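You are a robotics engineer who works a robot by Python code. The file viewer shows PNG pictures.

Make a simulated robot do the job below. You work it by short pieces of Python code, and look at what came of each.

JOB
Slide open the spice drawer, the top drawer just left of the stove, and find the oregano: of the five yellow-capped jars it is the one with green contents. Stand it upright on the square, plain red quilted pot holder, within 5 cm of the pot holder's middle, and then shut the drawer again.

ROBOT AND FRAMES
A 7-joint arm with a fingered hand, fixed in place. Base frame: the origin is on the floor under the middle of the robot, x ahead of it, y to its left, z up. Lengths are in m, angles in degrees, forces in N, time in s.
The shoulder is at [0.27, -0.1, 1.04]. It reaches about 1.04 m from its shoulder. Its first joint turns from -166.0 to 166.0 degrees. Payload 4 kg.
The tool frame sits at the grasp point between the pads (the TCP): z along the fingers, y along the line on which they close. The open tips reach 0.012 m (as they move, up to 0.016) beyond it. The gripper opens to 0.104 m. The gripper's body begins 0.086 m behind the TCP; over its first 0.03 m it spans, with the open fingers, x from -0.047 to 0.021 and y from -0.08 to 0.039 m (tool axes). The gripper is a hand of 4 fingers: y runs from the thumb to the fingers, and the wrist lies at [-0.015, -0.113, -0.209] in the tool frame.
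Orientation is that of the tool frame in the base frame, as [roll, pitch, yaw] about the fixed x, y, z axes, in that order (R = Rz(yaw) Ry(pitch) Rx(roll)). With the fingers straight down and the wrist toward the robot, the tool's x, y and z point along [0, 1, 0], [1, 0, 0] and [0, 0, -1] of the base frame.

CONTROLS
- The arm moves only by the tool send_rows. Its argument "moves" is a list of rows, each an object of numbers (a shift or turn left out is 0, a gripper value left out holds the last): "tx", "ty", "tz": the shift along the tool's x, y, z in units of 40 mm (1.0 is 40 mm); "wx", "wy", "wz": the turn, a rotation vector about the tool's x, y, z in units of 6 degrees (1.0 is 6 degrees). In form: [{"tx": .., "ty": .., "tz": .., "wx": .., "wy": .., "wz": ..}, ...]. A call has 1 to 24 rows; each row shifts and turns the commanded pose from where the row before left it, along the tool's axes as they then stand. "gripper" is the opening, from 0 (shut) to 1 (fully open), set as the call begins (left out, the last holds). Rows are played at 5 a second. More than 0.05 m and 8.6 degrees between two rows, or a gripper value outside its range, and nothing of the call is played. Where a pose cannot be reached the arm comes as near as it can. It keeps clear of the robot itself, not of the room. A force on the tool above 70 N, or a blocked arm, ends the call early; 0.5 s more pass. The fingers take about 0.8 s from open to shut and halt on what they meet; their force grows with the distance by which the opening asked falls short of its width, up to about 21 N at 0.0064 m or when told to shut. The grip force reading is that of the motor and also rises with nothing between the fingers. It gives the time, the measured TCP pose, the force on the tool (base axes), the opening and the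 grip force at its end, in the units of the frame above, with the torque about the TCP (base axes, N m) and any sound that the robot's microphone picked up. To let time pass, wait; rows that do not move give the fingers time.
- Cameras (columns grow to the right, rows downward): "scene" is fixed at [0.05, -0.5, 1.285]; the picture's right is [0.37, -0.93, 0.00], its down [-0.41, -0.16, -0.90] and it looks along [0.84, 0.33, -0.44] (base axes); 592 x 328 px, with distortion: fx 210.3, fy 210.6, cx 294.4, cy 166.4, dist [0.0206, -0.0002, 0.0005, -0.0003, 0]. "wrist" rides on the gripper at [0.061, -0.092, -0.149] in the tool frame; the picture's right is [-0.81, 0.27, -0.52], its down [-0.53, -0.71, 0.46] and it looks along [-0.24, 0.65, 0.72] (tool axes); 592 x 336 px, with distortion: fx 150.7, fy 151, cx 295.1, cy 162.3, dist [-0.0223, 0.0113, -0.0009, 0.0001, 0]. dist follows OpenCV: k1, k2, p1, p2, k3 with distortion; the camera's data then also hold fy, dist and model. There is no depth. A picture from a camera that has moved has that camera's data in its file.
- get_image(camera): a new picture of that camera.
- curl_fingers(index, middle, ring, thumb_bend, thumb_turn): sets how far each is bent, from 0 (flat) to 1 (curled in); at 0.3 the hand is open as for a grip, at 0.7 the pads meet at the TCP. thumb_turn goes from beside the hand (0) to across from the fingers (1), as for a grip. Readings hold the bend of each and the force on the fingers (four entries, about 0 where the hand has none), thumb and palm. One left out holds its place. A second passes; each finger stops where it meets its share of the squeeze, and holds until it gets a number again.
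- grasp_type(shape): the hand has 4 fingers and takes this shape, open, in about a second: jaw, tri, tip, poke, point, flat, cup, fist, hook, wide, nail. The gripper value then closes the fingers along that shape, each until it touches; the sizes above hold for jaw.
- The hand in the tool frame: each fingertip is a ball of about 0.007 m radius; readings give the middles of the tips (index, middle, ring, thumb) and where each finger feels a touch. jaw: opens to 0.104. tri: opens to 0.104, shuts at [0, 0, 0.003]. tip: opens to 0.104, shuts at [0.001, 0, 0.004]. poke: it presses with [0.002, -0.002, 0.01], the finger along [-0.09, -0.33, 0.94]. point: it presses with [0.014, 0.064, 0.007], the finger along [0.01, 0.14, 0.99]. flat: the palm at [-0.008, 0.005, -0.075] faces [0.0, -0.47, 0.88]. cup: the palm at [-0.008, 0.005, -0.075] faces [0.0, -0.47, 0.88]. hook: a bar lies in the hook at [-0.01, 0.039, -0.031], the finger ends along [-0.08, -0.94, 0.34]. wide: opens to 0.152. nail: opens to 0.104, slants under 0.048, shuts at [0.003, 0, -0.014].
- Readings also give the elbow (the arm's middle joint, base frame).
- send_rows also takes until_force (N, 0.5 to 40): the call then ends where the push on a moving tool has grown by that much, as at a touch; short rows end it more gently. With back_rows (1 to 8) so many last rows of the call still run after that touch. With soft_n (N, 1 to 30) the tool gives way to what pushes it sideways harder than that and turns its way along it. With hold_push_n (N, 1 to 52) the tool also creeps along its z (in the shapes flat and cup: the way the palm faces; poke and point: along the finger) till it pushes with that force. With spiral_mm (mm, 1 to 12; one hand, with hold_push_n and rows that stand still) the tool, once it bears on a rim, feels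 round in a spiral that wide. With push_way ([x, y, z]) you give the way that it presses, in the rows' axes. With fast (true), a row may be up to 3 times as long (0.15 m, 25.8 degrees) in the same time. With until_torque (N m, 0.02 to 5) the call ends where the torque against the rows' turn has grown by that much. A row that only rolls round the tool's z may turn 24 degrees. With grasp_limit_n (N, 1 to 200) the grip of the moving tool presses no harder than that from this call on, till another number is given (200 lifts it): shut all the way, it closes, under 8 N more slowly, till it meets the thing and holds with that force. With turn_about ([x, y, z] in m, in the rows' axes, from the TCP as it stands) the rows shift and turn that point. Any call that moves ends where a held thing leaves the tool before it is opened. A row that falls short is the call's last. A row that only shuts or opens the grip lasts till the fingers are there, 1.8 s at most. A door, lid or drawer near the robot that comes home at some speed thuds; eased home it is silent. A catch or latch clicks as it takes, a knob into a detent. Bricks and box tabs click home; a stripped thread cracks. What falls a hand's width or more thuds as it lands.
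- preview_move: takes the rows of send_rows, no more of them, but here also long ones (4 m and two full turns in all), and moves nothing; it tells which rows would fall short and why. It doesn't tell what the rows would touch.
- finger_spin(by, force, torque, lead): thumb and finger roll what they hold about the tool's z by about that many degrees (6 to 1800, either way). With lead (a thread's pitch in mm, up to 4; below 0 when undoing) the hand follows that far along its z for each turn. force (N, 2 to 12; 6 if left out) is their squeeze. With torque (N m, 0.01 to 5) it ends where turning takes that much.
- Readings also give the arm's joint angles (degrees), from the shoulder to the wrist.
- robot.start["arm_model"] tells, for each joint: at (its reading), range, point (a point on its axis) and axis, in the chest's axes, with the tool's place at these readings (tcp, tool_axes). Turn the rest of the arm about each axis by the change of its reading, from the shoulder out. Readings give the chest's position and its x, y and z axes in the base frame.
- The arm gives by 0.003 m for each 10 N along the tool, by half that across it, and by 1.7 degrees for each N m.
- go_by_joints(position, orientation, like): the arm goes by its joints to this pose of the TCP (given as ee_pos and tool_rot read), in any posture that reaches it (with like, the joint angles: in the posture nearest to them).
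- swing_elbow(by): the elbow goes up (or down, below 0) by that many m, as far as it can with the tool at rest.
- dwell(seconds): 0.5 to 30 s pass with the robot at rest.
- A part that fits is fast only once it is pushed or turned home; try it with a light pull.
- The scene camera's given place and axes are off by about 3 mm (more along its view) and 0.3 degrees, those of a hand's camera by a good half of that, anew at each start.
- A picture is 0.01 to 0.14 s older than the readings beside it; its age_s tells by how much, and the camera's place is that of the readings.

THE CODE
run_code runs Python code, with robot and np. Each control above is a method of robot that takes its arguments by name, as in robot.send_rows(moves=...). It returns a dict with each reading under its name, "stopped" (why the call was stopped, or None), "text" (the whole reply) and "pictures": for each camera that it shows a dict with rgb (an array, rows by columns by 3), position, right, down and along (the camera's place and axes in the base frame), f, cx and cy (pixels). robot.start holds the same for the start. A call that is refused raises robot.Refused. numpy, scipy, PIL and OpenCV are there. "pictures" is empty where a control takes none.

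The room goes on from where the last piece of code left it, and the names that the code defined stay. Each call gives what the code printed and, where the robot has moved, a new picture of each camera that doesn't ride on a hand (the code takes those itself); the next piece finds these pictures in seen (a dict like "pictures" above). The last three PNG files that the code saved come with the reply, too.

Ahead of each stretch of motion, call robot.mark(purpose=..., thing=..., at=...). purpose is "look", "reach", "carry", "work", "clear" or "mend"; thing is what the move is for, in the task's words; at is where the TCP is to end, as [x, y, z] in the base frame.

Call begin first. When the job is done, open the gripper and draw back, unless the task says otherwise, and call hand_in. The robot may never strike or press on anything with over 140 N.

Request:
begin()

```text
The code runs in /workdir/runs/start0.
time: 0.0
ee_pos: [0.5814, 0.0117, 1.1873]
tool_rot: [-180.0, 0.1, 90.1]
wrist_force: [0.5, 0.3, 0.0]
torque: [0.0, -0.02, -0.02]
width: 0.1035
grasp_force: 0.1
shape: jaw
bend: [0.3, 0.3, 0.3, 0.3, 0.97]
finger forces: [0.0, 0.1, 0.0, 0.0, 0.0, 0.1]
fingertips: [[0.0059, 0.0578, 0.0031], [-0.0109, 0.0589, 0.0039], [-0.0287, 0.0582, 0.0002], [0.0003, -0.0589, 0.0026]]
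joint angles: [1.2, -28.9, 16.5, 128.9, -2.3, 43.2, 17.1]
elbow: [0.0995, -0.0896, 1.4282]
chest position: [0.2718, -0.0015, 1.0387]
chest axes: [[1.0, -0.0002, -0.0012], [0.0002, 1.0, 0.0006], [0.0012, -0.0006, 1.0]]
at 0 s; pictures: scene
```

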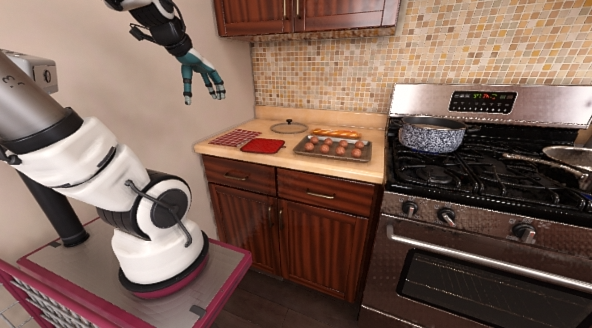

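```python
from PIL import Image
import cv2, json
print({k:(v if k!='pictures' else list(v.keys())) for k,v in robot.start.items()})
def save(p,name,scale=3,crop=None):
    im=Image.fromarray(p['rgb'])
    if crop: im=im.crop(crop)
    im=im.resize((int(im.width*scale),int(im.height*scale)),Image.BICUBIC)
    im.save(name)
s0=robot.get_image(camera='scene')
w0=robot.get_image(camera='wrist')
print({k:v for k,v in s0.items() if k!='pictures'})
for r in (s0,w0):
    for c,p in r['pictures'].items():
        print(c,{k:v for k,v in p.items() if k!='rgb'})
save(s0['pictures']['scene'],'s0.png',3)
save(s0['pictures']['scene'],'s0c.png',7,(180,100,410,250))
save(w0['pictures']['wrist'],'w0.png',3)
```

```text
{'stopped': None, 'text': 'time: 0.0\nee_pos: [0.5814, 0.0117, 1.1873]\ntool_rot: [-180.0, 0.1, 90.1]\nwrist_force: [0.5, 0.3, 0.0]\ntorque: [0.0, -0.02, -0.02]\nwidth: 0.1035\ngrasp_force: 0.1\nshape: jaw\nbend: [0.3, 0.3, 0.3, 0.3, 0.97]\nfinger forces: [0.0, 0.1, 0.0, 0.0, 0.0, 0.1]\nfingertips: [[0.0059, 0.0578, 0.0031], [-0.0109, 0.0589, 0.0039], [-0.0287, 0.0582, 0.0002], [0.0003, -0.0589, 0.0026]]\njoint angles: [1.2, -28.9, 16.5, 128.9, -2.3, 43.2, 17.1]\nelbow: [0.0995, -0.0896, 1.4282]\nchest position: [0.2718, -0.0015, 1.0387]\nchest axes: [[1.0, -0.0002, -0.0012], [0.0002, 1.0, 0.0006], [0.0012, -0.0006, 1.0]]', 'time': 0.0, 'ee_pos': [0.5814, 0.0117, 1.1873], 'tool_rot': [-180.0, 0.1, 90.1], 'wrist_force': [0.5, 0.3, 0.0], 'torque': [0.0, -0.02, -0.02], 'width': 0.1035, 'grasp_force': 0.1, 'shape': 'jaw', 'bend': [0.3, 0.3, 0.3, 0.3, 0.97], 'finger forces': [0.0, 0.1, 0.0, 0.0, 0.0, 0.1], 'fingertips': [[0.0059, 0.0578, 0.0031], [-0.0109, 0.0589, 0.0039], [-0.0287, 0.0582, 0.0002], [0.0003, -0.0589, 0.0026]], 'joint angles': [1.2, -28.9, 16.5, 128.9, -2.3, 43.2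, 17.1], 'elbow': [0.0995, -0.0896, 1.4282], 'chest position': [0.2718, -0.0015, 1.0387], 'chest axes': [[1.0, -0.0002, -0.0012], [0.0002, 1.0, 0.0006], [0.0012, -0.0006, 1.0]], 'pictures': ['scene', 'wrist'], 'arm_model': {'at': [1.22, -28.91, 16.5, 128.85, -2.34, 43.2, 17.08], 'range': [[-164.0, 164.0], [-84.0, 118.0], [-147.0, 147.0], [2.0, 147.0], [-164.0, 164.0], [-115.0, 115.0], [-172.0, 172.0]], 'point': [[-0.0011, -0.0995, -0.1429], [-0.0013, -0.0994, 0.0011], [-0.0629, -0.098, 0.1123], [-0.1728, -0.0841, 0.3906], [-0.051, -0.0529, 0.407], [0.1948, -0.0017, 0.3592], [0.2371, -0.0017, 0.3033]], 'axis': [[0.0012, -0.0006, -1.0], [0.0213, 0.9998, -0.0006], [-0.4844, 0.0108, 0.8748], [-0.2279, 0.9638, -0.1381], [0.9616, 0.2006, -0.1871], [-0.234, 0.9558, -0.1778], [0.6031, -0.0008, -0.7977]], 'slides': [False, False, False, False, False, False, False], 'tcp': [0.3087, 0.0132, 0.1501], 'tool_axes': [[0.0004, 1.0, -0.0007], [1.0, -0.0004, 0.0016], [0.0016, -0.0007, -1.0]]}}
{'stopped': None, 'text': 'taken', 'taken': ''}
scene {'position': array([ 0.05 , -0.5  ,  1.285]), 'right': array([ 0.3658, -0.9307,  0.    ]), 'down': array([-0.4077, -0.1602, -0.8989]), 'along': array([ 0.8366,  0.3288, -0.4381]), 'f': 210.3, 'cx': 294.4, 'cy': 166.4, 'fy': 210.6, 'dist': array([ 0.0206, -0.0002,  0.0005, -0.0003,  0.    ]), 'model': 'radial', 'age_s': 0.063}
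wrist {'position': array([0.4897, 0.0728, 1.3373]), 'right': array([ 0.2744, -0.8104,  0.5177]), 'down': array([-0.7146, -0.532 , -0.4542]), 'along': array([ 0.6436, -0.2453, -0.7251]), 'f': 150.7, 'cx': 295.1, 'cy': 162.3, 'fy': 151.0, 'dist': array([-0.0223,  0.0113, -0.0009,  0.0001,  0.    ]), 'model': 'radial', 'age_s': 0.041}
at 0 s; pictures: s0.png, s0c.png, w0.png
```

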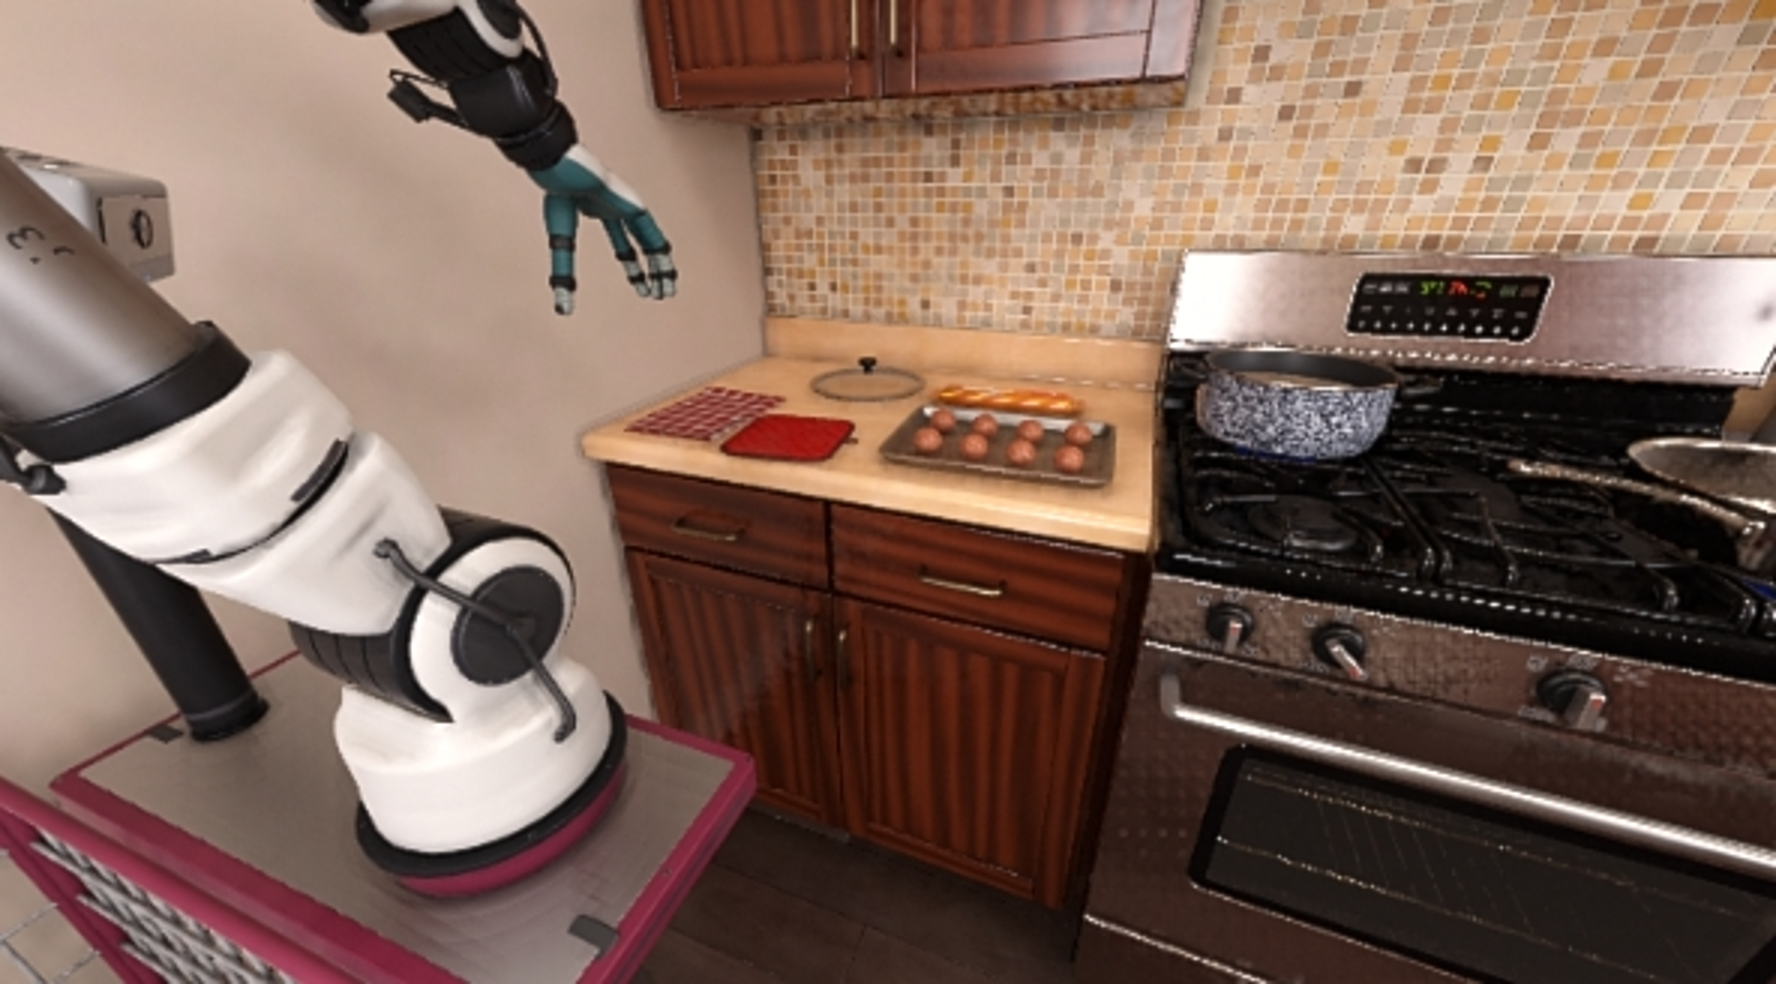

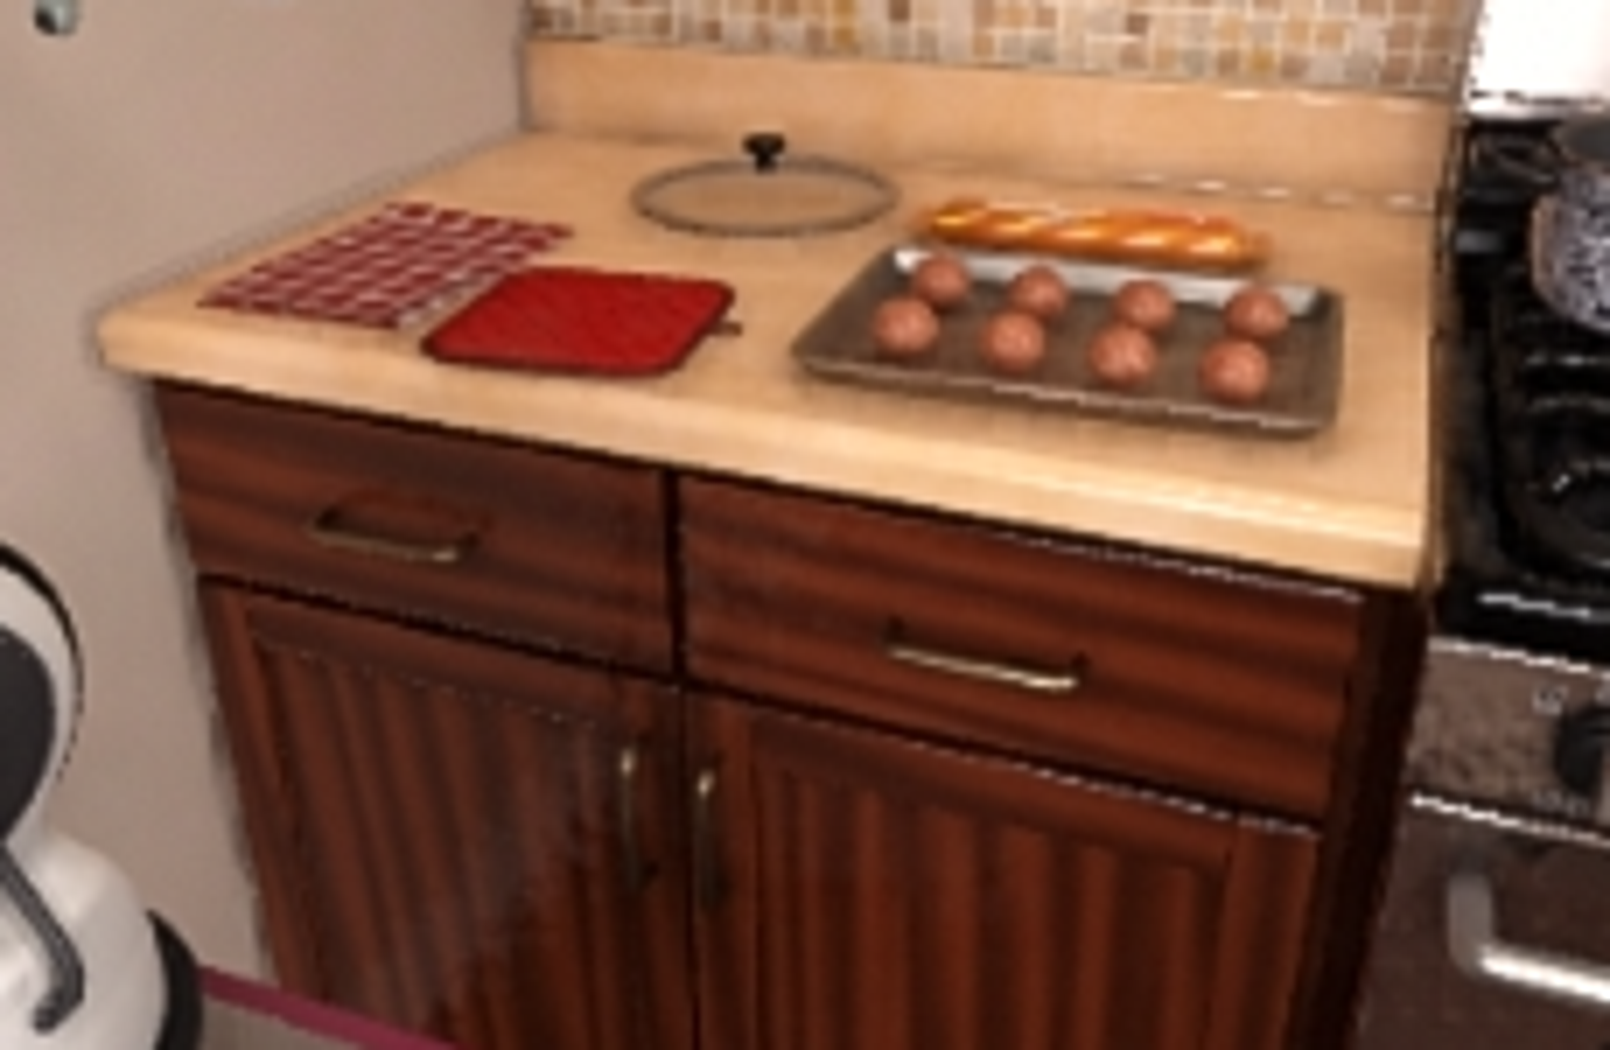

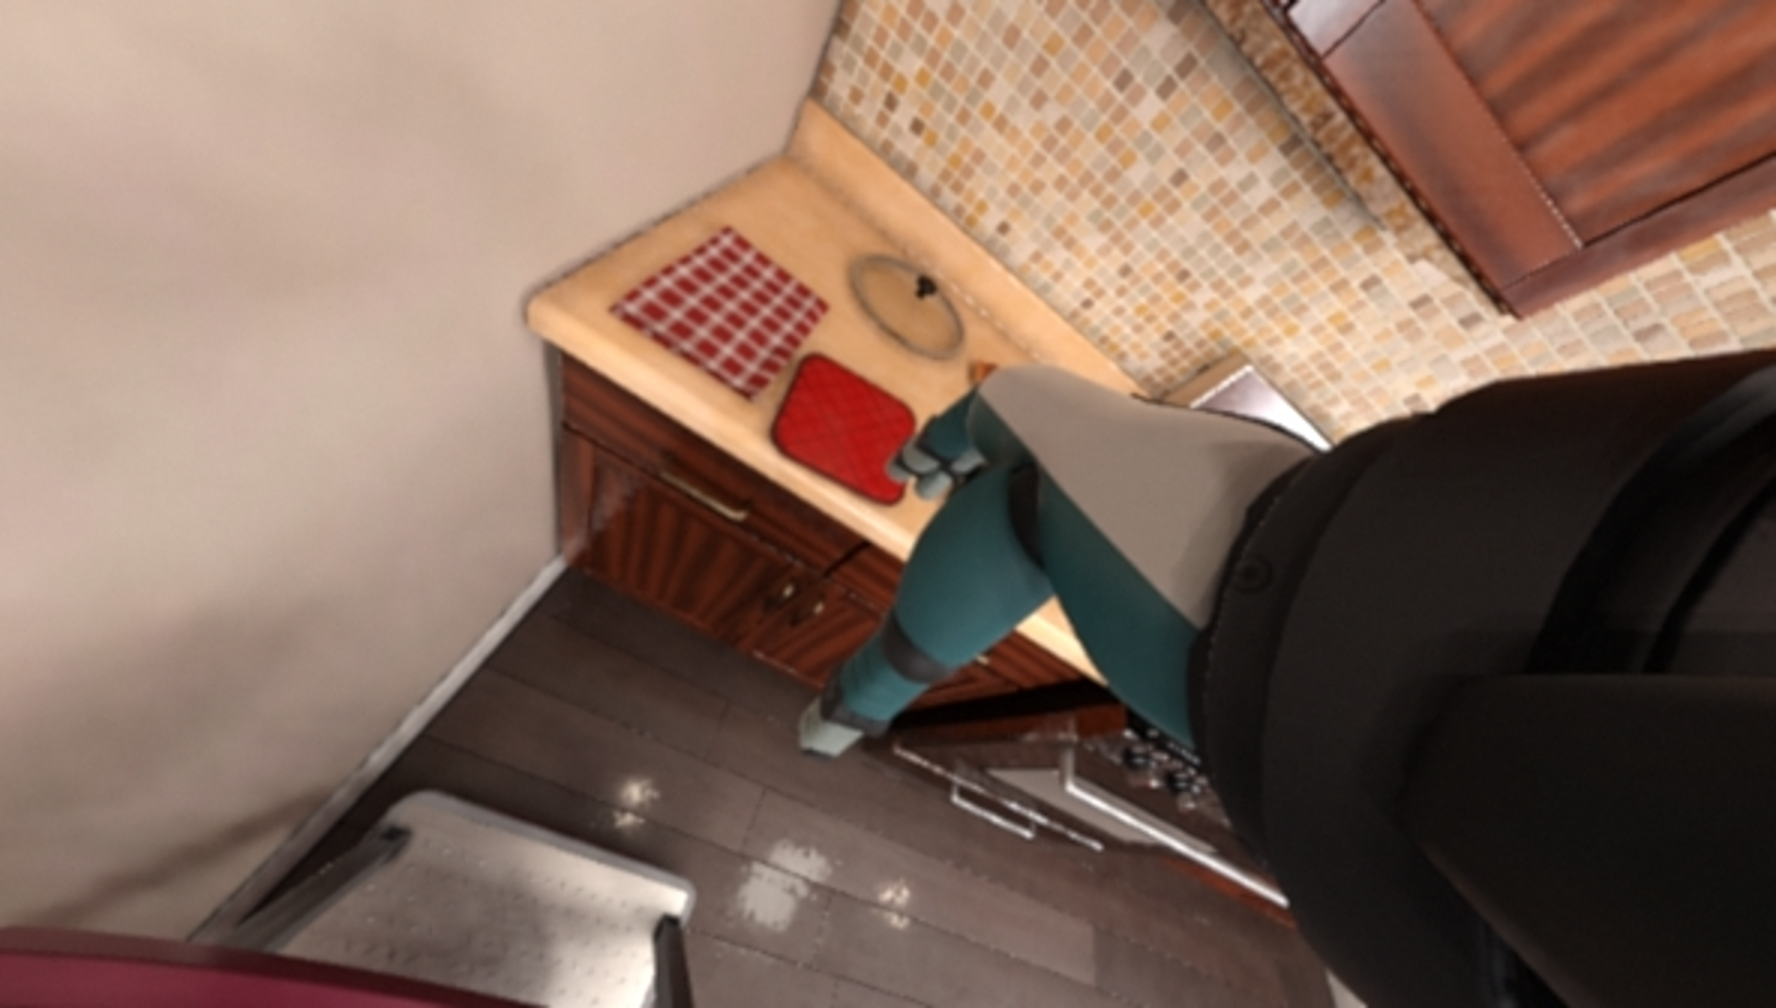

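```python
from scipy.spatial.transform import Rotation as Rot
def Kd(p): return np.array([[p['f'],0,p['cx']],[0,p['fy'],p['cy']],[0,0,1.]]), np.array(p['dist'],float)
def Rc(p):
    M=np.array([p['right'],p['down'],p['along']]).T
    U,_,Vt=np.linalg.svd(M); return U@Vt
def ray(p,u,v):
    K,d=Kd(p)
    x=cv2.undistortPoints(np.array([[[u,v]]],float),K,d)[0,0]
    r=Rc(p)@np.array([x[0],x[1],1.]); return np.array(p['position'],float), r/np.linalg.norm(r)
def proj(p,X):
    K,d=Kd(p); X=np.atleast_2d(X).astype(float)
    Xc=(X-p['position'])@Rc(p)
    return cv2.projectPoints(Xc,np.zeros(3),np.zeros(3),K,d)[0][:,0]
def tri(obs):
    A=np.zeros((3,3));b=np.zeros(3);rs=[]
    for p,u,v in obs:
        o,r=ray(p,u,v);M=np.eye(3)-np.outer(r,r);A+=M;b+=M@o;rs.append((o,M))
    X=np.linalg.solve(A,b); return X,[round(float(np.linalg.norm(M@(X-o))),4) for o,M in rs]
def onp(p,u,v,ax,val):
    o,r=ray(p,u,v); return o+r*(val-o[ax])/r[ax]
def px(x,y,sc,crop=(0,0)): return ((x+.5)/sc-.5+crop[0],(y+.5)/sc-.5+crop[1])
S0=s0['pictures']['scene'];W0=w0['pictures']['wrist']
np.set_printoptions(precision=4,suppress=True)
sc=lambda x,y:px(x,y,7,(180,100))
ww=lambda x,y:px(x,y,3)
pairs={'knob':(sc(765,148),ww(926,285)),
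'towel FL':(sc(195,303),ww(611,310)),'towel FR':(sc(398,330),ww(751,399)),'towel BL':(sc(398,203),ww(728,226)),'towel BR':(sc(575,230),ww(830,305)),
'back corner':(sc(525,130),ww(786,152)),'splash top':(sc(527,40),ww(810,99)),
'Lhandle R':(sc(450,556),ww(740,516)),'Lhandle L':(sc(315,533),ww(661,474)),
'door h1':(sc(628,762),ww(788,589)),'door h2':(sc(706,783),ww(819,606)),'Rhandle R':(sc(1062,684),ww(983,659)),
'Ldrawer botleft':(sc(200,572),ww(565,423))}
for k,(a,b) in pairs.items():
    print(k,*tri([(S0,*a),(W0,*b)]))
save(W0,'w0c.png',7,(170,70,400,250))
save(S0,'s0h.png',16,(280,165,385,230))
```

```text
knob [1.2613 0.0127 0.9646] [0.0016, 0.0016]
towel FL [0.857  0.3008 0.9146] [0.0036, 0.0036]
towel FR [0.8631 0.1284 0.9143] [0.0016, 0.0016]
towel BL [1.1029 0.2969 0.9259] [0.0015, 0.0015]
towel BR [1.1063 0.1224 0.92  ] [0.0014, 0.0014]
back corner [1.4019 0.3475 0.9235] [0.0039, 0.0039]
splash top [1.4114 0.3425 1.0152] [0.0036, 0.0036]
Lhandle R [0.8015 0.0631 0.7747] [0.0003, 0.0003]
Lhandle L [0.7972 0.1754 0.7729] [0.0005, 0.0005]
door h1 [ 0.8074 -0.0675  0.6299] [0.0016, 0.0016]
door h2 [ 0.8084 -0.1289  0.628 ] [0.0017, 0.0017]
Rhandle R [ 0.799  -0.3724  0.776 ] [0.0015, 0.0015]
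Ldrawer botleft [0.8367 0.3333 0.6863] [0.0002, 0.0002]
at 0 s; pictures: w0c.png, s0h.png
```

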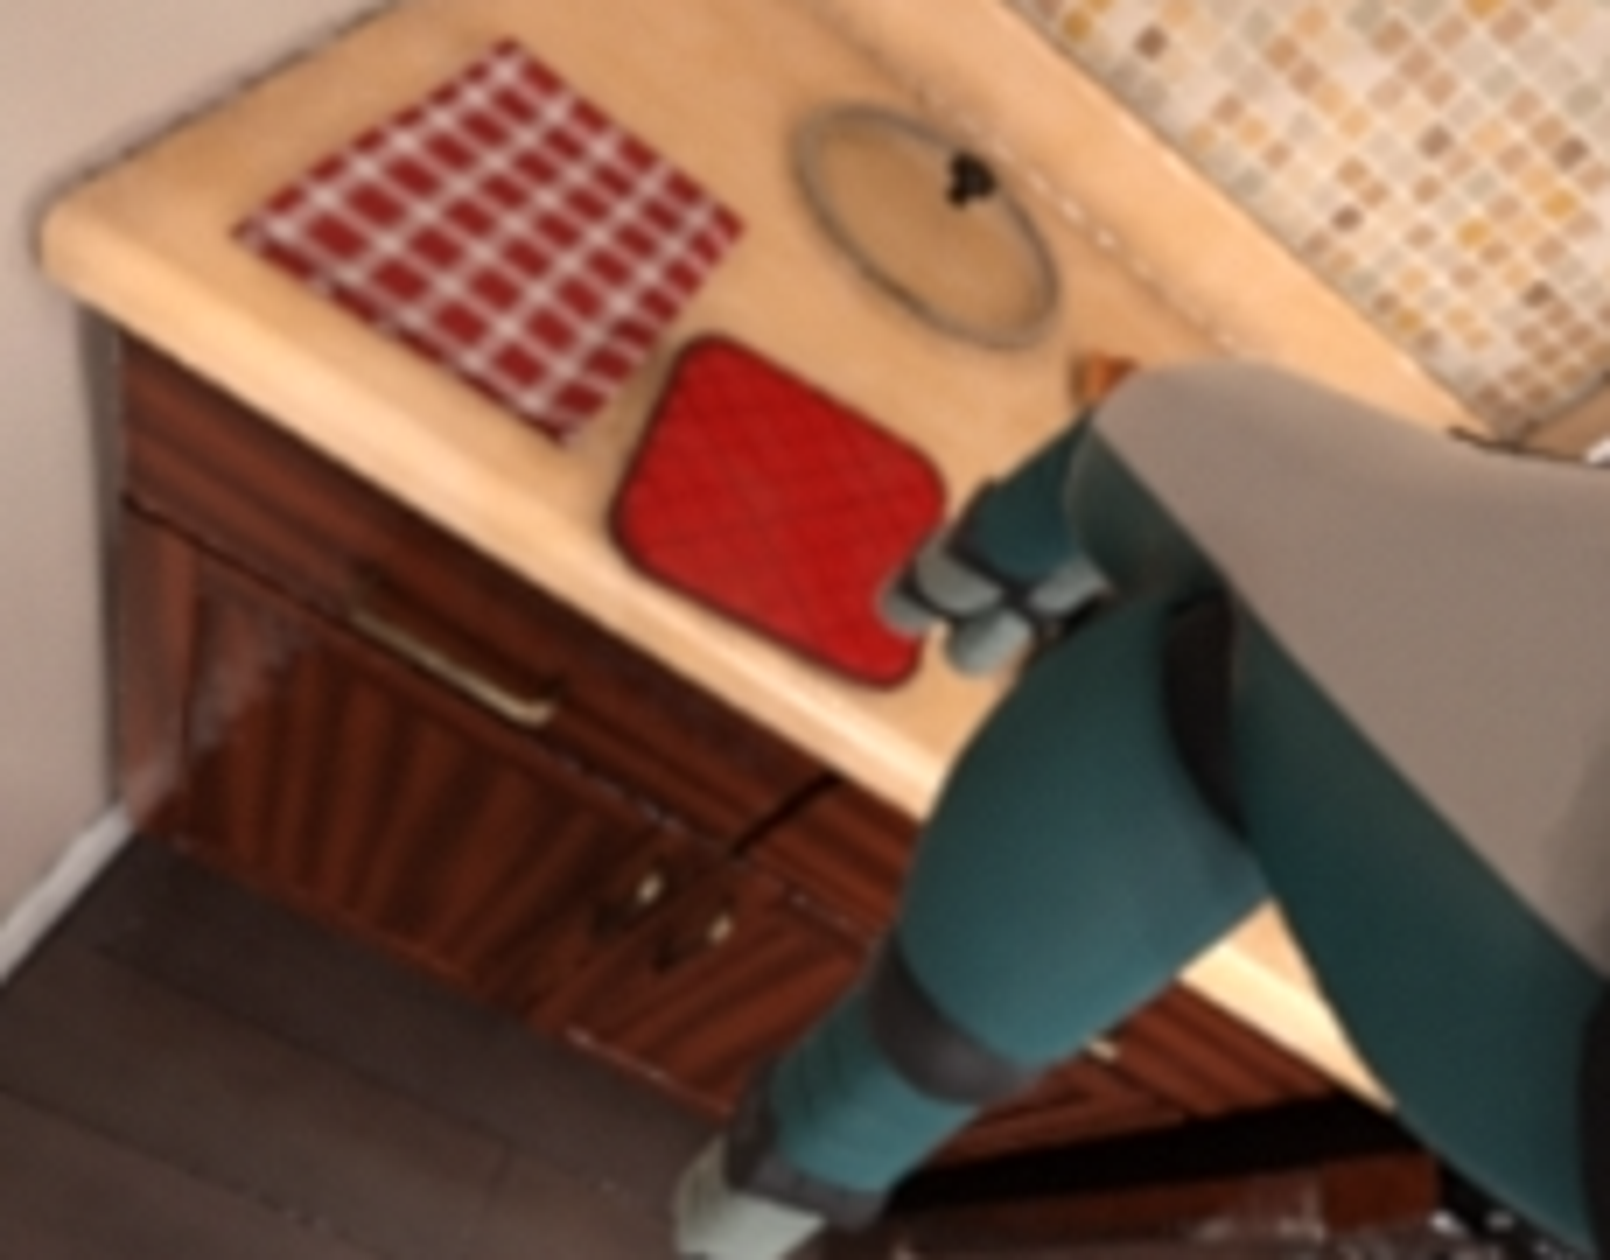

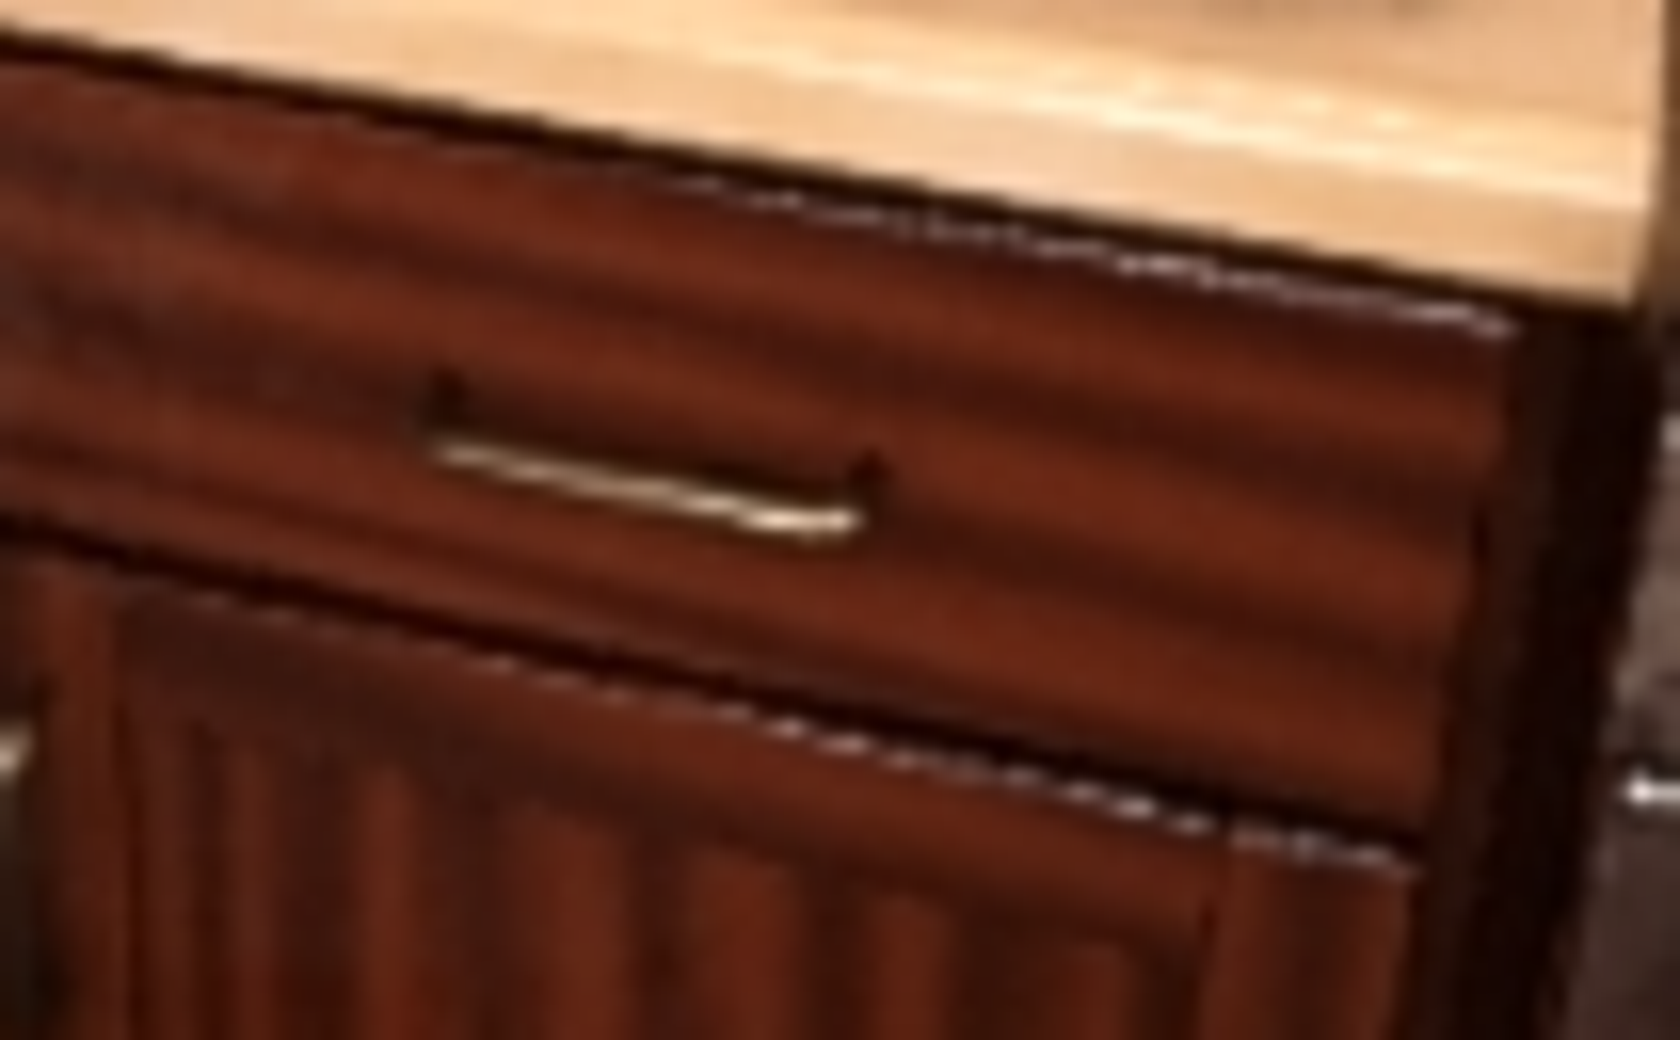

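```python
sh=lambda x,y:px(x,y,16,(280,165))
wc=lambda x,y:px(x,y,7,(170,70))
print('handle L end',onp(S0,*sh(425,445),2,0.775),'R end',onp(S0,*sh(845,525),2,0.775))
print('handle feet',onp(S0,*sh(447,385),2,0.775),onp(S0,*sh(872,468),2,0.775))
print('Lh foot R',tri([(S0,*sc(472,527)),(W0,*wc(558,676))]),'foot L',tri([(S0,*sc(338,505)),(W0,*wc(372,572))]))
print('mid bottom',tri([(S0,*sc(678,680)),(W0,*wc(728,860))]))
for nm,pt in dict(TR=sh(1515,325),BR=sh(1425,840),TL=sc(680,478),BL=sc(685,680)).items(): print(nm,onp(S0,*pt,0,0.832))
print('counter corner bottom left',tri([(S0,*sc(103,362)),(W0,*wc(48,275))]))
print('counter top-left',tri([(S0,*sc(100,325)),(W0,*wc(50,215))]))
for x in (0.79,0.8,0.81): print('counter edge bottom R',onp(S0,*sh(1630,305),0,x))
# pot holder
for nm,P,cv in (('s',S0,lambda a:sc(*a)),('w',W0,lambda a:wc(*a))):
    pts={'s':[(420,345),(520,268),(738,285),(665,378)],'w':[(597,535),(697,322),(960,470),(895,700)]}[nm]
    Q=np.array([onp(P,*cv(a),2,0.922) for a in pts]);print(nm,Q,Q.mean(0))
s3=lambda x,y:px(x,y,3)
for z in (0.8,0.85,0.88,0.9): print('cart corner',z,onp(S0,*s3(752,757),2,z),onp(S0,*s3(630,715),2,z),onp(S0,*s3(585,980),2,z))
for x in (0.72,0.75,0.78): print('oven handle',onp(S0,*s3(1170,708),0,x), 'knob',onp(S0,*s3(1232,635),0,x))
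print('upper cab',onp(S0,*s3(657,108),1,0.34),tri([(S0,*s3(1190,77)),(W0,*s3(1518,318))]))
```

```text
handle L end [ 0.7998 -0.2608  0.775 ] R end [ 0.804  -0.3769  0.775 ]
handle feet [ 0.8315 -0.2567  0.775 ] [ 0.8337 -0.3779  0.775 ]
Lh foot R (array([0.8281, 0.0638, 0.7827]), [0.0027, 0.0027]) foot L (array([0.8271, 0.1805, 0.7787]), [0.0035, 0.0035])
mid bottom (array([ 0.8246, -0.0987,  0.6946]), [0.0019, 0.0019])
TR [ 0.832  -0.5311  0.8551]
BR [ 0.832  -0.5331  0.6961]
TL [ 0.832  -0.1047  0.8523]
BL [ 0.832  -0.1021  0.6922]
counter corner bottom left (array([0.8088, 0.3523, 0.8769]), [0.0024, 0.0024])
counter top-left (array([0.819 , 0.3582, 0.9017]), [0.0026, 0.0026])
counter edge bottom R [ 0.79   -0.5527  0.8886]
counter edge bottom R [ 0.8    -0.5534  0.8833]
counter edge bottom R [ 0.81   -0.5541  0.8779]
s [[ 0.8247  0.0839  0.922 ]
 [ 0.9925  0.1078  0.922 ]
 [ 1.0178 -0.0663  0.922 ]
 [ 0.8331 -0.0963  0.922 ]] [0.917  0.0073 0.922 ]
w [[ 0.8198  0.0876  0.922 ]
 [ 0.9938  0.1095  0.922 ]
 [ 1.0263 -0.0758  0.922 ]
 [ 0.8344 -0.0865  0.922 ]] [0.9186 0.0087 0.922 ]
cart corner 0.8 [ 0.4103 -0.2229  0.8   ] [ 0.4113 -0.0767  0.8   ] [ 0.2082 -0.2188  0.8   ]
cart corner 0.85 [ 0.3731 -0.2514  0.85  ] [ 0.374  -0.1204  0.85  ] [ 0.1919 -0.2478  0.85  ]
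cart corner 0.88 [ 0.3508 -0.2686  0.88  ] [ 0.3517 -0.1465  0.88  ] [ 0.1821 -0.2652  0.88  ]
cart corner 0.9 [ 0.336 -0.28   0.9  ] [ 0.3368 -0.164   0.9   ] [ 0.1756 -0.2768  0.9   ]
oven handle [ 0.72   -0.61    0.7203] knob [ 0.72   -0.6513  0.8421]
oven handle [ 0.75   -0.6149  0.695 ] knob [ 0.75   -0.6581  0.8223]
oven handle [ 0.78   -0.6199  0.6697] knob [ 0.78   -0.6649  0.8024]
upper cab [1.109  0.34   1.4119] (array([ 1.1288, -0.5091,  1.4179]), [0.0009, 0.0009])
at 0 s; pictures: none, as the robot has not moved
```

```python
AM=robot.start['arm_model']; CH=np.array(robot.start['chest position']); CA=np.array(robot.start['chest axes']).T
PT=np.array(AM['point']);AX=np.array(AM['axis']);AX/=np.linalg.norm(AX,axis=1)[:,None];Q0=np.array(AM['at']);RNG=np.array(AM['range'])
def fk(q):
    R=np.eye(3);t=np.zeros(3);pts=[]
    for i in range(7):
        pts.append(CH+CA@(R@PT[i]+t))
        Ri=Rot.from_rotvec(AX[i]*np.radians(q[i]-Q0[i])).as_matrix();ti=PT[i]-Ri@PT[i]
        t=R@ti+t;R=R@Ri
    return CH+CA@(R@np.array(AM['tcp'])+t), CA@R@np.array(AM['tool_axes']).T, np.array(pts)
def ikstep(q,p,R,n=30):
    q=np.array(q,float)
    for _ in range(n):
        p0,R0,_=fk(q);e=np.r_[p-p0,0.3*Rot.from_matrix(R@R0.T).as_rotvec()]
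        if np.linalg.norm(e)<1e-4:break
        J=np.zeros((6,7))
        for i in range(7):
            d=q.copy();d[i]+=0.05;p1,R1,_=fk(d);J[:,i]=np.r_[p1-p0,0.3*Rot.from_matrix(R1@R0.T).as_rotvec()]/np.radians(0.05)
        q+=np.degrees(J.T@np.linalg.solve(J@J.T+1e-4*np.eye(6),e));q=np.clip(q,RNG[:,0],RNG[:,1])
    return q,np.linalg.norm(e)
def RM(rpy): return Rot.from_euler('xyz',rpy,degrees=True).as_matrix()
def Rtilt(th,yaw=0):
    # tool z pointing ahead and th degrees below level, fingers on top
    t=np.radians(th);z=np.array([np.cos(t),0,-np.sin(t)]);x=np.array([0,1.,0]);y=np.cross(z,x)
    return Rot.from_euler('z',yaw,degrees=True).as_matrix()@np.array([x,y,z]).T
def rows_from(poses,p,R):
    rows=[]
    for p1,R1 in poses:
        t=R.T@(p1-p)/0.04;w=np.degrees(Rot.from_matrix(R.T@R1).as_rotvec())/6
        rows.append(dict(tx=float(t[0]),ty=float(t[1]),tz=float(t[2]),wx=float(w[0]),wy=float(w[1]),wz=float(w[2])));p,R=p1,R1
    return rows
def lin(p0,R0,p1,R1,n):
    rv=Rot.from_matrix(R0.T@R1).as_rotvec()
    return [(p0+(p1-p0)*s,R0@Rot.from_rotvec(rv*s).as_matrix()) for s in np.arange(1,n+1)/n]
def sim(q,poses,every=3):
    for i,(p,R) in enumerate(poses):
        q,e=ikstep(q,p,R)
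        if i%every==every-1 or i==len(poses)-1:
            P=fk(q)[2];print(p,q.round(0),round(e,4),'elb',P[3].round(2),'wr',P[5].round(2))
    return q
last=robot.start
P0=np.array(last['ee_pos']);R0=RM(last['tool_rot'])
H=np.array([0.80,-0.318,0.775])
for th in (30,45,55):
    Rg=Rtilt(th);print('th',th)
    poses=lin(P0,R0,H-0.08*Rg[:,2],Rg,12)+lin(H-0.08*Rg[:,2],Rg,H,Rg,3)+lin(H,Rg,H-[0.33,0,0],Rg,9)
    sim(Q0,poses)
    print(robot.preview_move(moves=rows_from(poses,P0,R0))['text'])
```

```text
th 30
[ 0.6187 -0.0707  1.0942] [  2. -27.   4. 147.  -6.   5.   9.] 0.0266 elb [ 0.12 -0.09  1.44] wr [ 0.46 -0.09  1.28]
[ 0.6561 -0.1532  1.0011] [ -5.  -8. -24. 147. -24. -43.   7.] 0.1845 elb [ 0.25 -0.12  1.46] wr [ 0.51 -0.19  1.21]
[ 0.6934 -0.2356  0.9081] [  11.   41.  -28.  147.  -34. -103.    8.] 0.079 elb [ 0.57 -0.18  1.34] wr [ 0.51 -0.28  0.98]
[ 0.7307 -0.318   0.815 ] [  38.   64.   -8.  134.  -45. -115.   -7.] 0.0005 elb [ 0.58 -0.35  1.19] wr [ 0.49 -0.33  0.82]
[ 0.8   -0.318  0.775] [  35.   69.   -3.  123.  -38. -108.   -5.] 0.0 elb [ 0.6  -0.34  1.16] wr [ 0.56 -0.33  0.78]
[ 0.69  -0.318  0.775] [  48.   71.   -4.  133.  -55. -115.  -18.] 0.0001 elb [ 0.55 -0.41  1.14] wr [ 0.45 -0.33  0.78]
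[ 0.58  -0.318  0.775] [  64.   75.   -7.  140.  -77. -115.  -31.] 0.0001 elb [ 0.45 -0.48  1.11] wr [ 0.34 -0.33  0.78]
[ 0.47  -0.318  0.775] [  76.   78.  -17.  140.  -97. -115.  -39.] 0.0001 elb [ 0.36 -0.51  1.09] wr [ 0.23 -0.33  0.78]
would fall short: row 3, 4, 5, 6, 7, 8, 9, 10, 11, 12, 13, 14, 15 (row 3: joint 4 at its end (1 is at the shoulder); short by 0.018 m and 2.0 degrees; another posture of the arm reaches the last pose)
fingertips at the last pose, as now bent (base frame): [[0.5, -0.311, 0.825], [0.501, -0.328, 0.825], [0.497, -0.345, 0.827], [0.44, -0.316, 0.724]]
th 45
[ 0.6219 -0.0707  1.0984] [  1. -25.   4. 146.  -5.  11.   8.] 0.0001 elb [ 0.13 -0.1   1.44] wr [ 0.47 -0.09  1.28]
[ 0.6624 -0.1532  1.0094] [-18. -10. -33. 147. -22. -28.   7.] 0.1128 elb [ 0.24 -0.13  1.46] wr [ 0.52 -0.18  1.21]
[ 0.7029 -0.2356  0.9205] [ -5.  32. -43. 147. -38. -82.  19.] 0.0636 elb [ 0.52 -0.11  1.38] wr [ 0.53 -0.27  1.04]
[ 0.7434 -0.318   0.8316] [  12.   59.  -33.  138.  -32. -107.   18.] 0.0001 elb [ 0.64 -0.2   1.23] wr [ 0.52 -0.33  0.9 ]
[ 0.8   -0.318  0.775] [  11.   65.  -28.  127.  -25. -101.   18.] 0.0 elb [ 0.66 -0.2   1.18] wr [ 0.57 -0.33  0.84]
[ 0.69  -0.318  0.775] [  22.   67.  -27.  139.  -37. -115.    7.] 0.001 elb [ 0.64 -0.27  1.17] wr [ 0.46 -0.33  0.84]
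[ 0.58  -0.318  0.775] [  47.   68.  -21.  146.  -63. -115.  -18.] 0.0001 elb [ 0.54 -0.41  1.16] wr [ 0.35 -0.33  0.84]
[ 0.47  -0.318  0.775] [  63.   73.  -28.  147.  -87. -115.  -32.] 0.0019 elb [ 0.44 -0.48  1.13] wr [ 0.24 -0.33  0.84]
would fall short: row 4, 5, 6, 7, 8, 9, 10, 11, 12, 13, 14, 15 (row 4: joint 4 at its end (1 is at the shoulder); short by 0.031 m and 3.0 degrees; no clear posture reaches the last pose from here; it does with the tool turned by [8.0, 11.0, 8.0] degrees about the base axes)
fingertips at the last pose, as now bent (base frame): [[0.512, -0.311, 0.815], [0.513, -0.328, 0.815], [0.51, -0.345, 0.818], [0.429, -0.316, 0.733]]
th 55
[ 0.6246 -0.0707  1.1006] [  0. -24.   3. 144.  -4.  14.   7.] 0.0001 elb [ 0.14 -0.1   1.44] wr [ 0.48 -0.09  1.29]
[ 0.6678 -0.1532  1.0139] [-30. -10. -42. 147. -19. -19.   5.] 0.0629 elb [ 0.24 -0.15  1.46] wr [ 0.52 -0.18  1.21]
[ 0.7109 -0.2356  0.9272] [-20.  33. -58. 147. -43. -72.  31.] 0.0297 elb [ 0.51 -0.05  1.39] wr [ 0.53 -0.26  1.07]
[ 0.7541 -0.318   0.8405] [  0.  56. -45. 137. -34. -95.  29.] 0.0001 elb [ 0.64 -0.13  1.25] wr [ 0.54 -0.33  0.95]
[ 0.8   -0.318  0.775] [  1.  65. -39. 128. -27. -92.  29.] 0.0 elb [ 0.67 -0.14  1.19] wr [ 0.59 -0.33  0.88]
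[ 0.69  -0.318  0.775] [   7.   69.  -41.  140.  -32. -110.   22.] 0.0 elb [ 0.67 -0.18  1.17] wr [ 0.48 -0.33  0.88]
[ 0.58  -0.318  0.775] [  31.   67.  -34.  147.  -54. -115.   -4.] 0.013 elb [ 0.61 -0.33  1.17] wr [ 0.37 -0.34  0.88]
[ 0.47  -0.318  0.775] [  52.   71.  -36.  147.  -79. -115.  -25.] 0.0314 elb [ 0.5  -0.44  1.15] wr [ 0.26 -0.36  0.87]
would fall short: row 4, 5, 6, 7, 8, 9, 10, 11, 12, 13, 14, 15, 16, 17, 18, 19, 20, 21, 22, 23, 24 (row 4: joint 4 at its end (1 is at the shoulder); short by 0.008 m and 1.0 degrees; no clear posture reaches the last pose from here; it does with the tool turned by [12.0, 0.0, 9.0] degrees about the base axes)
fingertips at the last pose, as now bent (base frame): [[0.518, -0.311, 0.806], [0.52, -0.328, 0.806], [0.517, -0.345, 0.809], [0.422, -0.316, 0.74]]
at 0 s; pictures: scene
```

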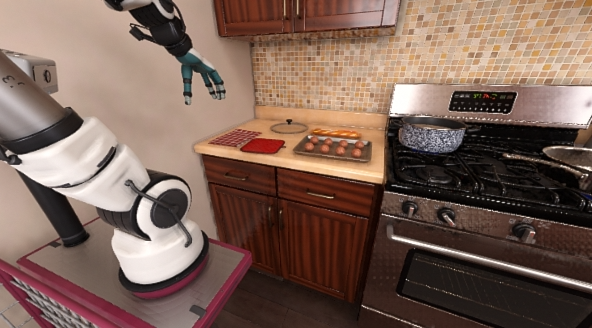

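```python
from scipy.optimize import minimize
def best_margin(p,R,q0):
    def con(x):
        p0,R0_,_=fk(x[:7]);return np.r_[p-p0,0.3*Rot.from_matrix(R@R0_.T).as_rotvec()]*100
    r=minimize(lambda x:-x[7]/10,np.r_[q0,0],method='SLSQP',constraints=[dict(type='eq',fun=con),dict(type='ineq',fun=lambda x:np.r_[x[:7]-RNG[:,0]-x[7],RNG[:,1]-x[:7]-x[7]]/10)],options=dict(maxiter=100,eps=1e-4))
    return r.x[:7],r.x[7],np.linalg.norm(con(r.x))
Rz180=np.diag([-1.,-1,1])
for nm,R,q0 in [('over35',Rtilt(35),[35,69,-3,123,-38,-108,-5]),('over45',Rtilt(45),[35,69,-3,123,-38,-108,-5]),('over45y10',Rtilt(45,10),[35,69,-3,123,-38,-108,-5]),('over55',Rtilt(55),[35,69,-3,123,-38,-108,-5]),('over55y10',Rtilt(55,10),[35,69,-3,123,-38,-108,-5]),
   ('under10',Rtilt(10)@Rz180,[25,40,0,123,-20,-40,160]),('under25',Rtilt(25)@Rz180,[25,40,0,123,-20,-40,160])]:
    print(nm);q=np.array(q0,float)
    for x in (0.8,0.65,0.55,0.48):
        q,m,e=best_margin(np.array([x,-0.325,0.775]),R,q);P=fk(q)[2];print(' ',x,q.round(0),round(m,1),round(e,3),'elb',P[3].round(2),'wr',P[5].round(2))
```

```text
over35
  0.8 [ 50.  66.  11. 124. -45. -92. -14.] 22.7 0.0 elb [ 0.54 -0.4   1.17] wr [ 0.56 -0.34  0.8 ]
  0.65 [  58.   69.   -1.  138.  -62. -106.  -23.] 9.3 0.0 elb [ 0.48 -0.45  1.16] wr [ 0.41 -0.34  0.8 ]
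  0.55 [  68.   72.  -10.  142.  -79. -110.  -31.] 5.1 0.0 elb [ 0.42 -0.49  1.13] wr [ 0.31 -0.34  0.8 ]
  0.48 [  76.   74.  -16.  142.  -92. -110.  -35.] 4.9 0.0 elb [ 0.36 -0.51  1.12] wr [ 0.24 -0.34  0.8 ]
over45
  0.8 [ 33.  60.  -6. 127. -36. -90.   0.] 20.2 0.0 elb [ 0.59 -0.31  1.22] wr [ 0.57 -0.34  0.84]
  0.65 [  40.   64.  -16.  141.  -51. -108.   -9.] 5.9 0.0 elb [ 0.57 -0.37  1.19] wr [ 0.42 -0.34  0.84]
  0.55 [  52.   69.  -22.  146.  -70. -114.  -22.] 1.0 0.0 elb [ 0.51 -0.43  1.16] wr [ 0.32 -0.34  0.84]
  0.48 [  62.   72.  -27.  147.  -84. -115.  -30.] 0.5 0.0 elb [ 0.45 -0.48  1.14] wr [ 0.25 -0.34  0.84]
over45y10
  0.8 [ 33.  60. -10. 122. -48. -90.   5.] 24.9 0.0 elb [ 0.59 -0.32  1.22] wr [ 0.58 -0.38  0.84]
  0.65 [  42.   63.  -18.  136.  -64. -104.   -8.] 10.9 0.0 elb [ 0.55 -0.38  1.2 ] wr [ 0.43 -0.38  0.84]
  0.55 [  53.   67.  -24.  141.  -79. -109.  -19.] 6.1 0.0 elb [ 0.5  -0.43  1.17] wr [ 0.33 -0.38  0.84]
  0.48 [  61.   69.  -28.  142.  -92. -110.  -27.] 5.4 0.0 elb [ 0.45 -0.47  1.16] wr [ 0.26 -0.38  0.84]
over55
  0.8 [ 30.  54.  -7. 128. -36. -77.   4.] 19.4 0.0 elb [ 0.58 -0.29  1.26] wr [ 0.59 -0.34  0.88]
  0.65 [ 39.  57. -16. 143. -49. -94.  -6.] 3.8 0.0 elb [ 0.55 -0.35  1.24] wr [ 0.44 -0.34  0.88]
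  0.55 [  47.   62.  -25.  149.  -65. -105.  -15.] -2.0 0.0 elb [ 0.52 -0.4   1.2 ] wr [ 0.34 -0.34  0.88]
  0.48 [  54.   68.  -33.  150.  -78. -110.  -23.] -3.2 0.0 elb [ 0.49 -0.44  1.17] wr [ 0.27 -0.34  0.88]
over55y10
  0.8 [ 30.  55. -12. 123. -49. -78.   9.] 23.8 0.0 elb [ 0.59 -0.29  1.25] wr [ 0.59 -0.38  0.88]
  0.65 [ 39.  57. -20. 138. -61. -93.  -4.] 8.6 0.0 elb [ 0.55 -0.35  1.24] wr [ 0.44 -0.38  0.88]
  0.55 [  47.   61.  -28.  144.  -75. -101.  -14.] 3.0 0.0 elb [ 0.52 -0.4   1.21] wr [ 0.34 -0.38  0.88]
  0.48 [  54.   65.  -34.  145.  -86. -105.  -22.] 1.7 0.0 elb [ 0.49 -0.44  1.19] wr [ 0.27 -0.38  0.88]
under10
  0.8 [ 53.  51.  25. 129. -16. -32. 154.] 17.9 0.0 elb [ 0.5  -0.37  1.28] wr [ 0.61 -0.31  0.92]
  0.65 [ 67.  50.  20. 147. -29. -44. 149.] 0.0 0.0 elb [ 0.42 -0.42  1.28] wr [ 0.46 -0.31  0.92]
  0.55 [ 79.  51.  13. 155. -43. -49. 143.] -7.8 0.0 elb [ 0.35 -0.45  1.27] wr [ 0.36 -0.31  0.92]
  0.48 [ 89.  52.   5. 157. -56. -49. 140.] -10.3 0.0 elb [ 0.28 -0.46  1.27] wr [ 0.29 -0.31  0.92]
under25
  0.8 [ 46.  45.  21. 124.  -3. -11. 149.] 22.7 0.0 elb [ 0.51 -0.33  1.31] wr [ 0.66 -0.31  0.97]
  0.65 [ 63.  42.  23. 144. -13. -24. 145.] 2.7 0.0 elb [ 0.43 -0.37  1.33] wr [ 0.51 -0.31  0.97]
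  0.55 [ 76.  42.  20. 154. -23. -30. 140.] -7.2 0.0 elb [ 0.36 -0.4   1.33] wr [ 0.41 -0.31  0.97]
  0.48 [ 87.  42.  15. 159. -34. -32. 135.] -11.7 0.0 elb [ 0.3  -0.41  1.33] wr [ 0.34 -0.31  0.97]
at 0 s; pictures: none, as the robot has not moved
```

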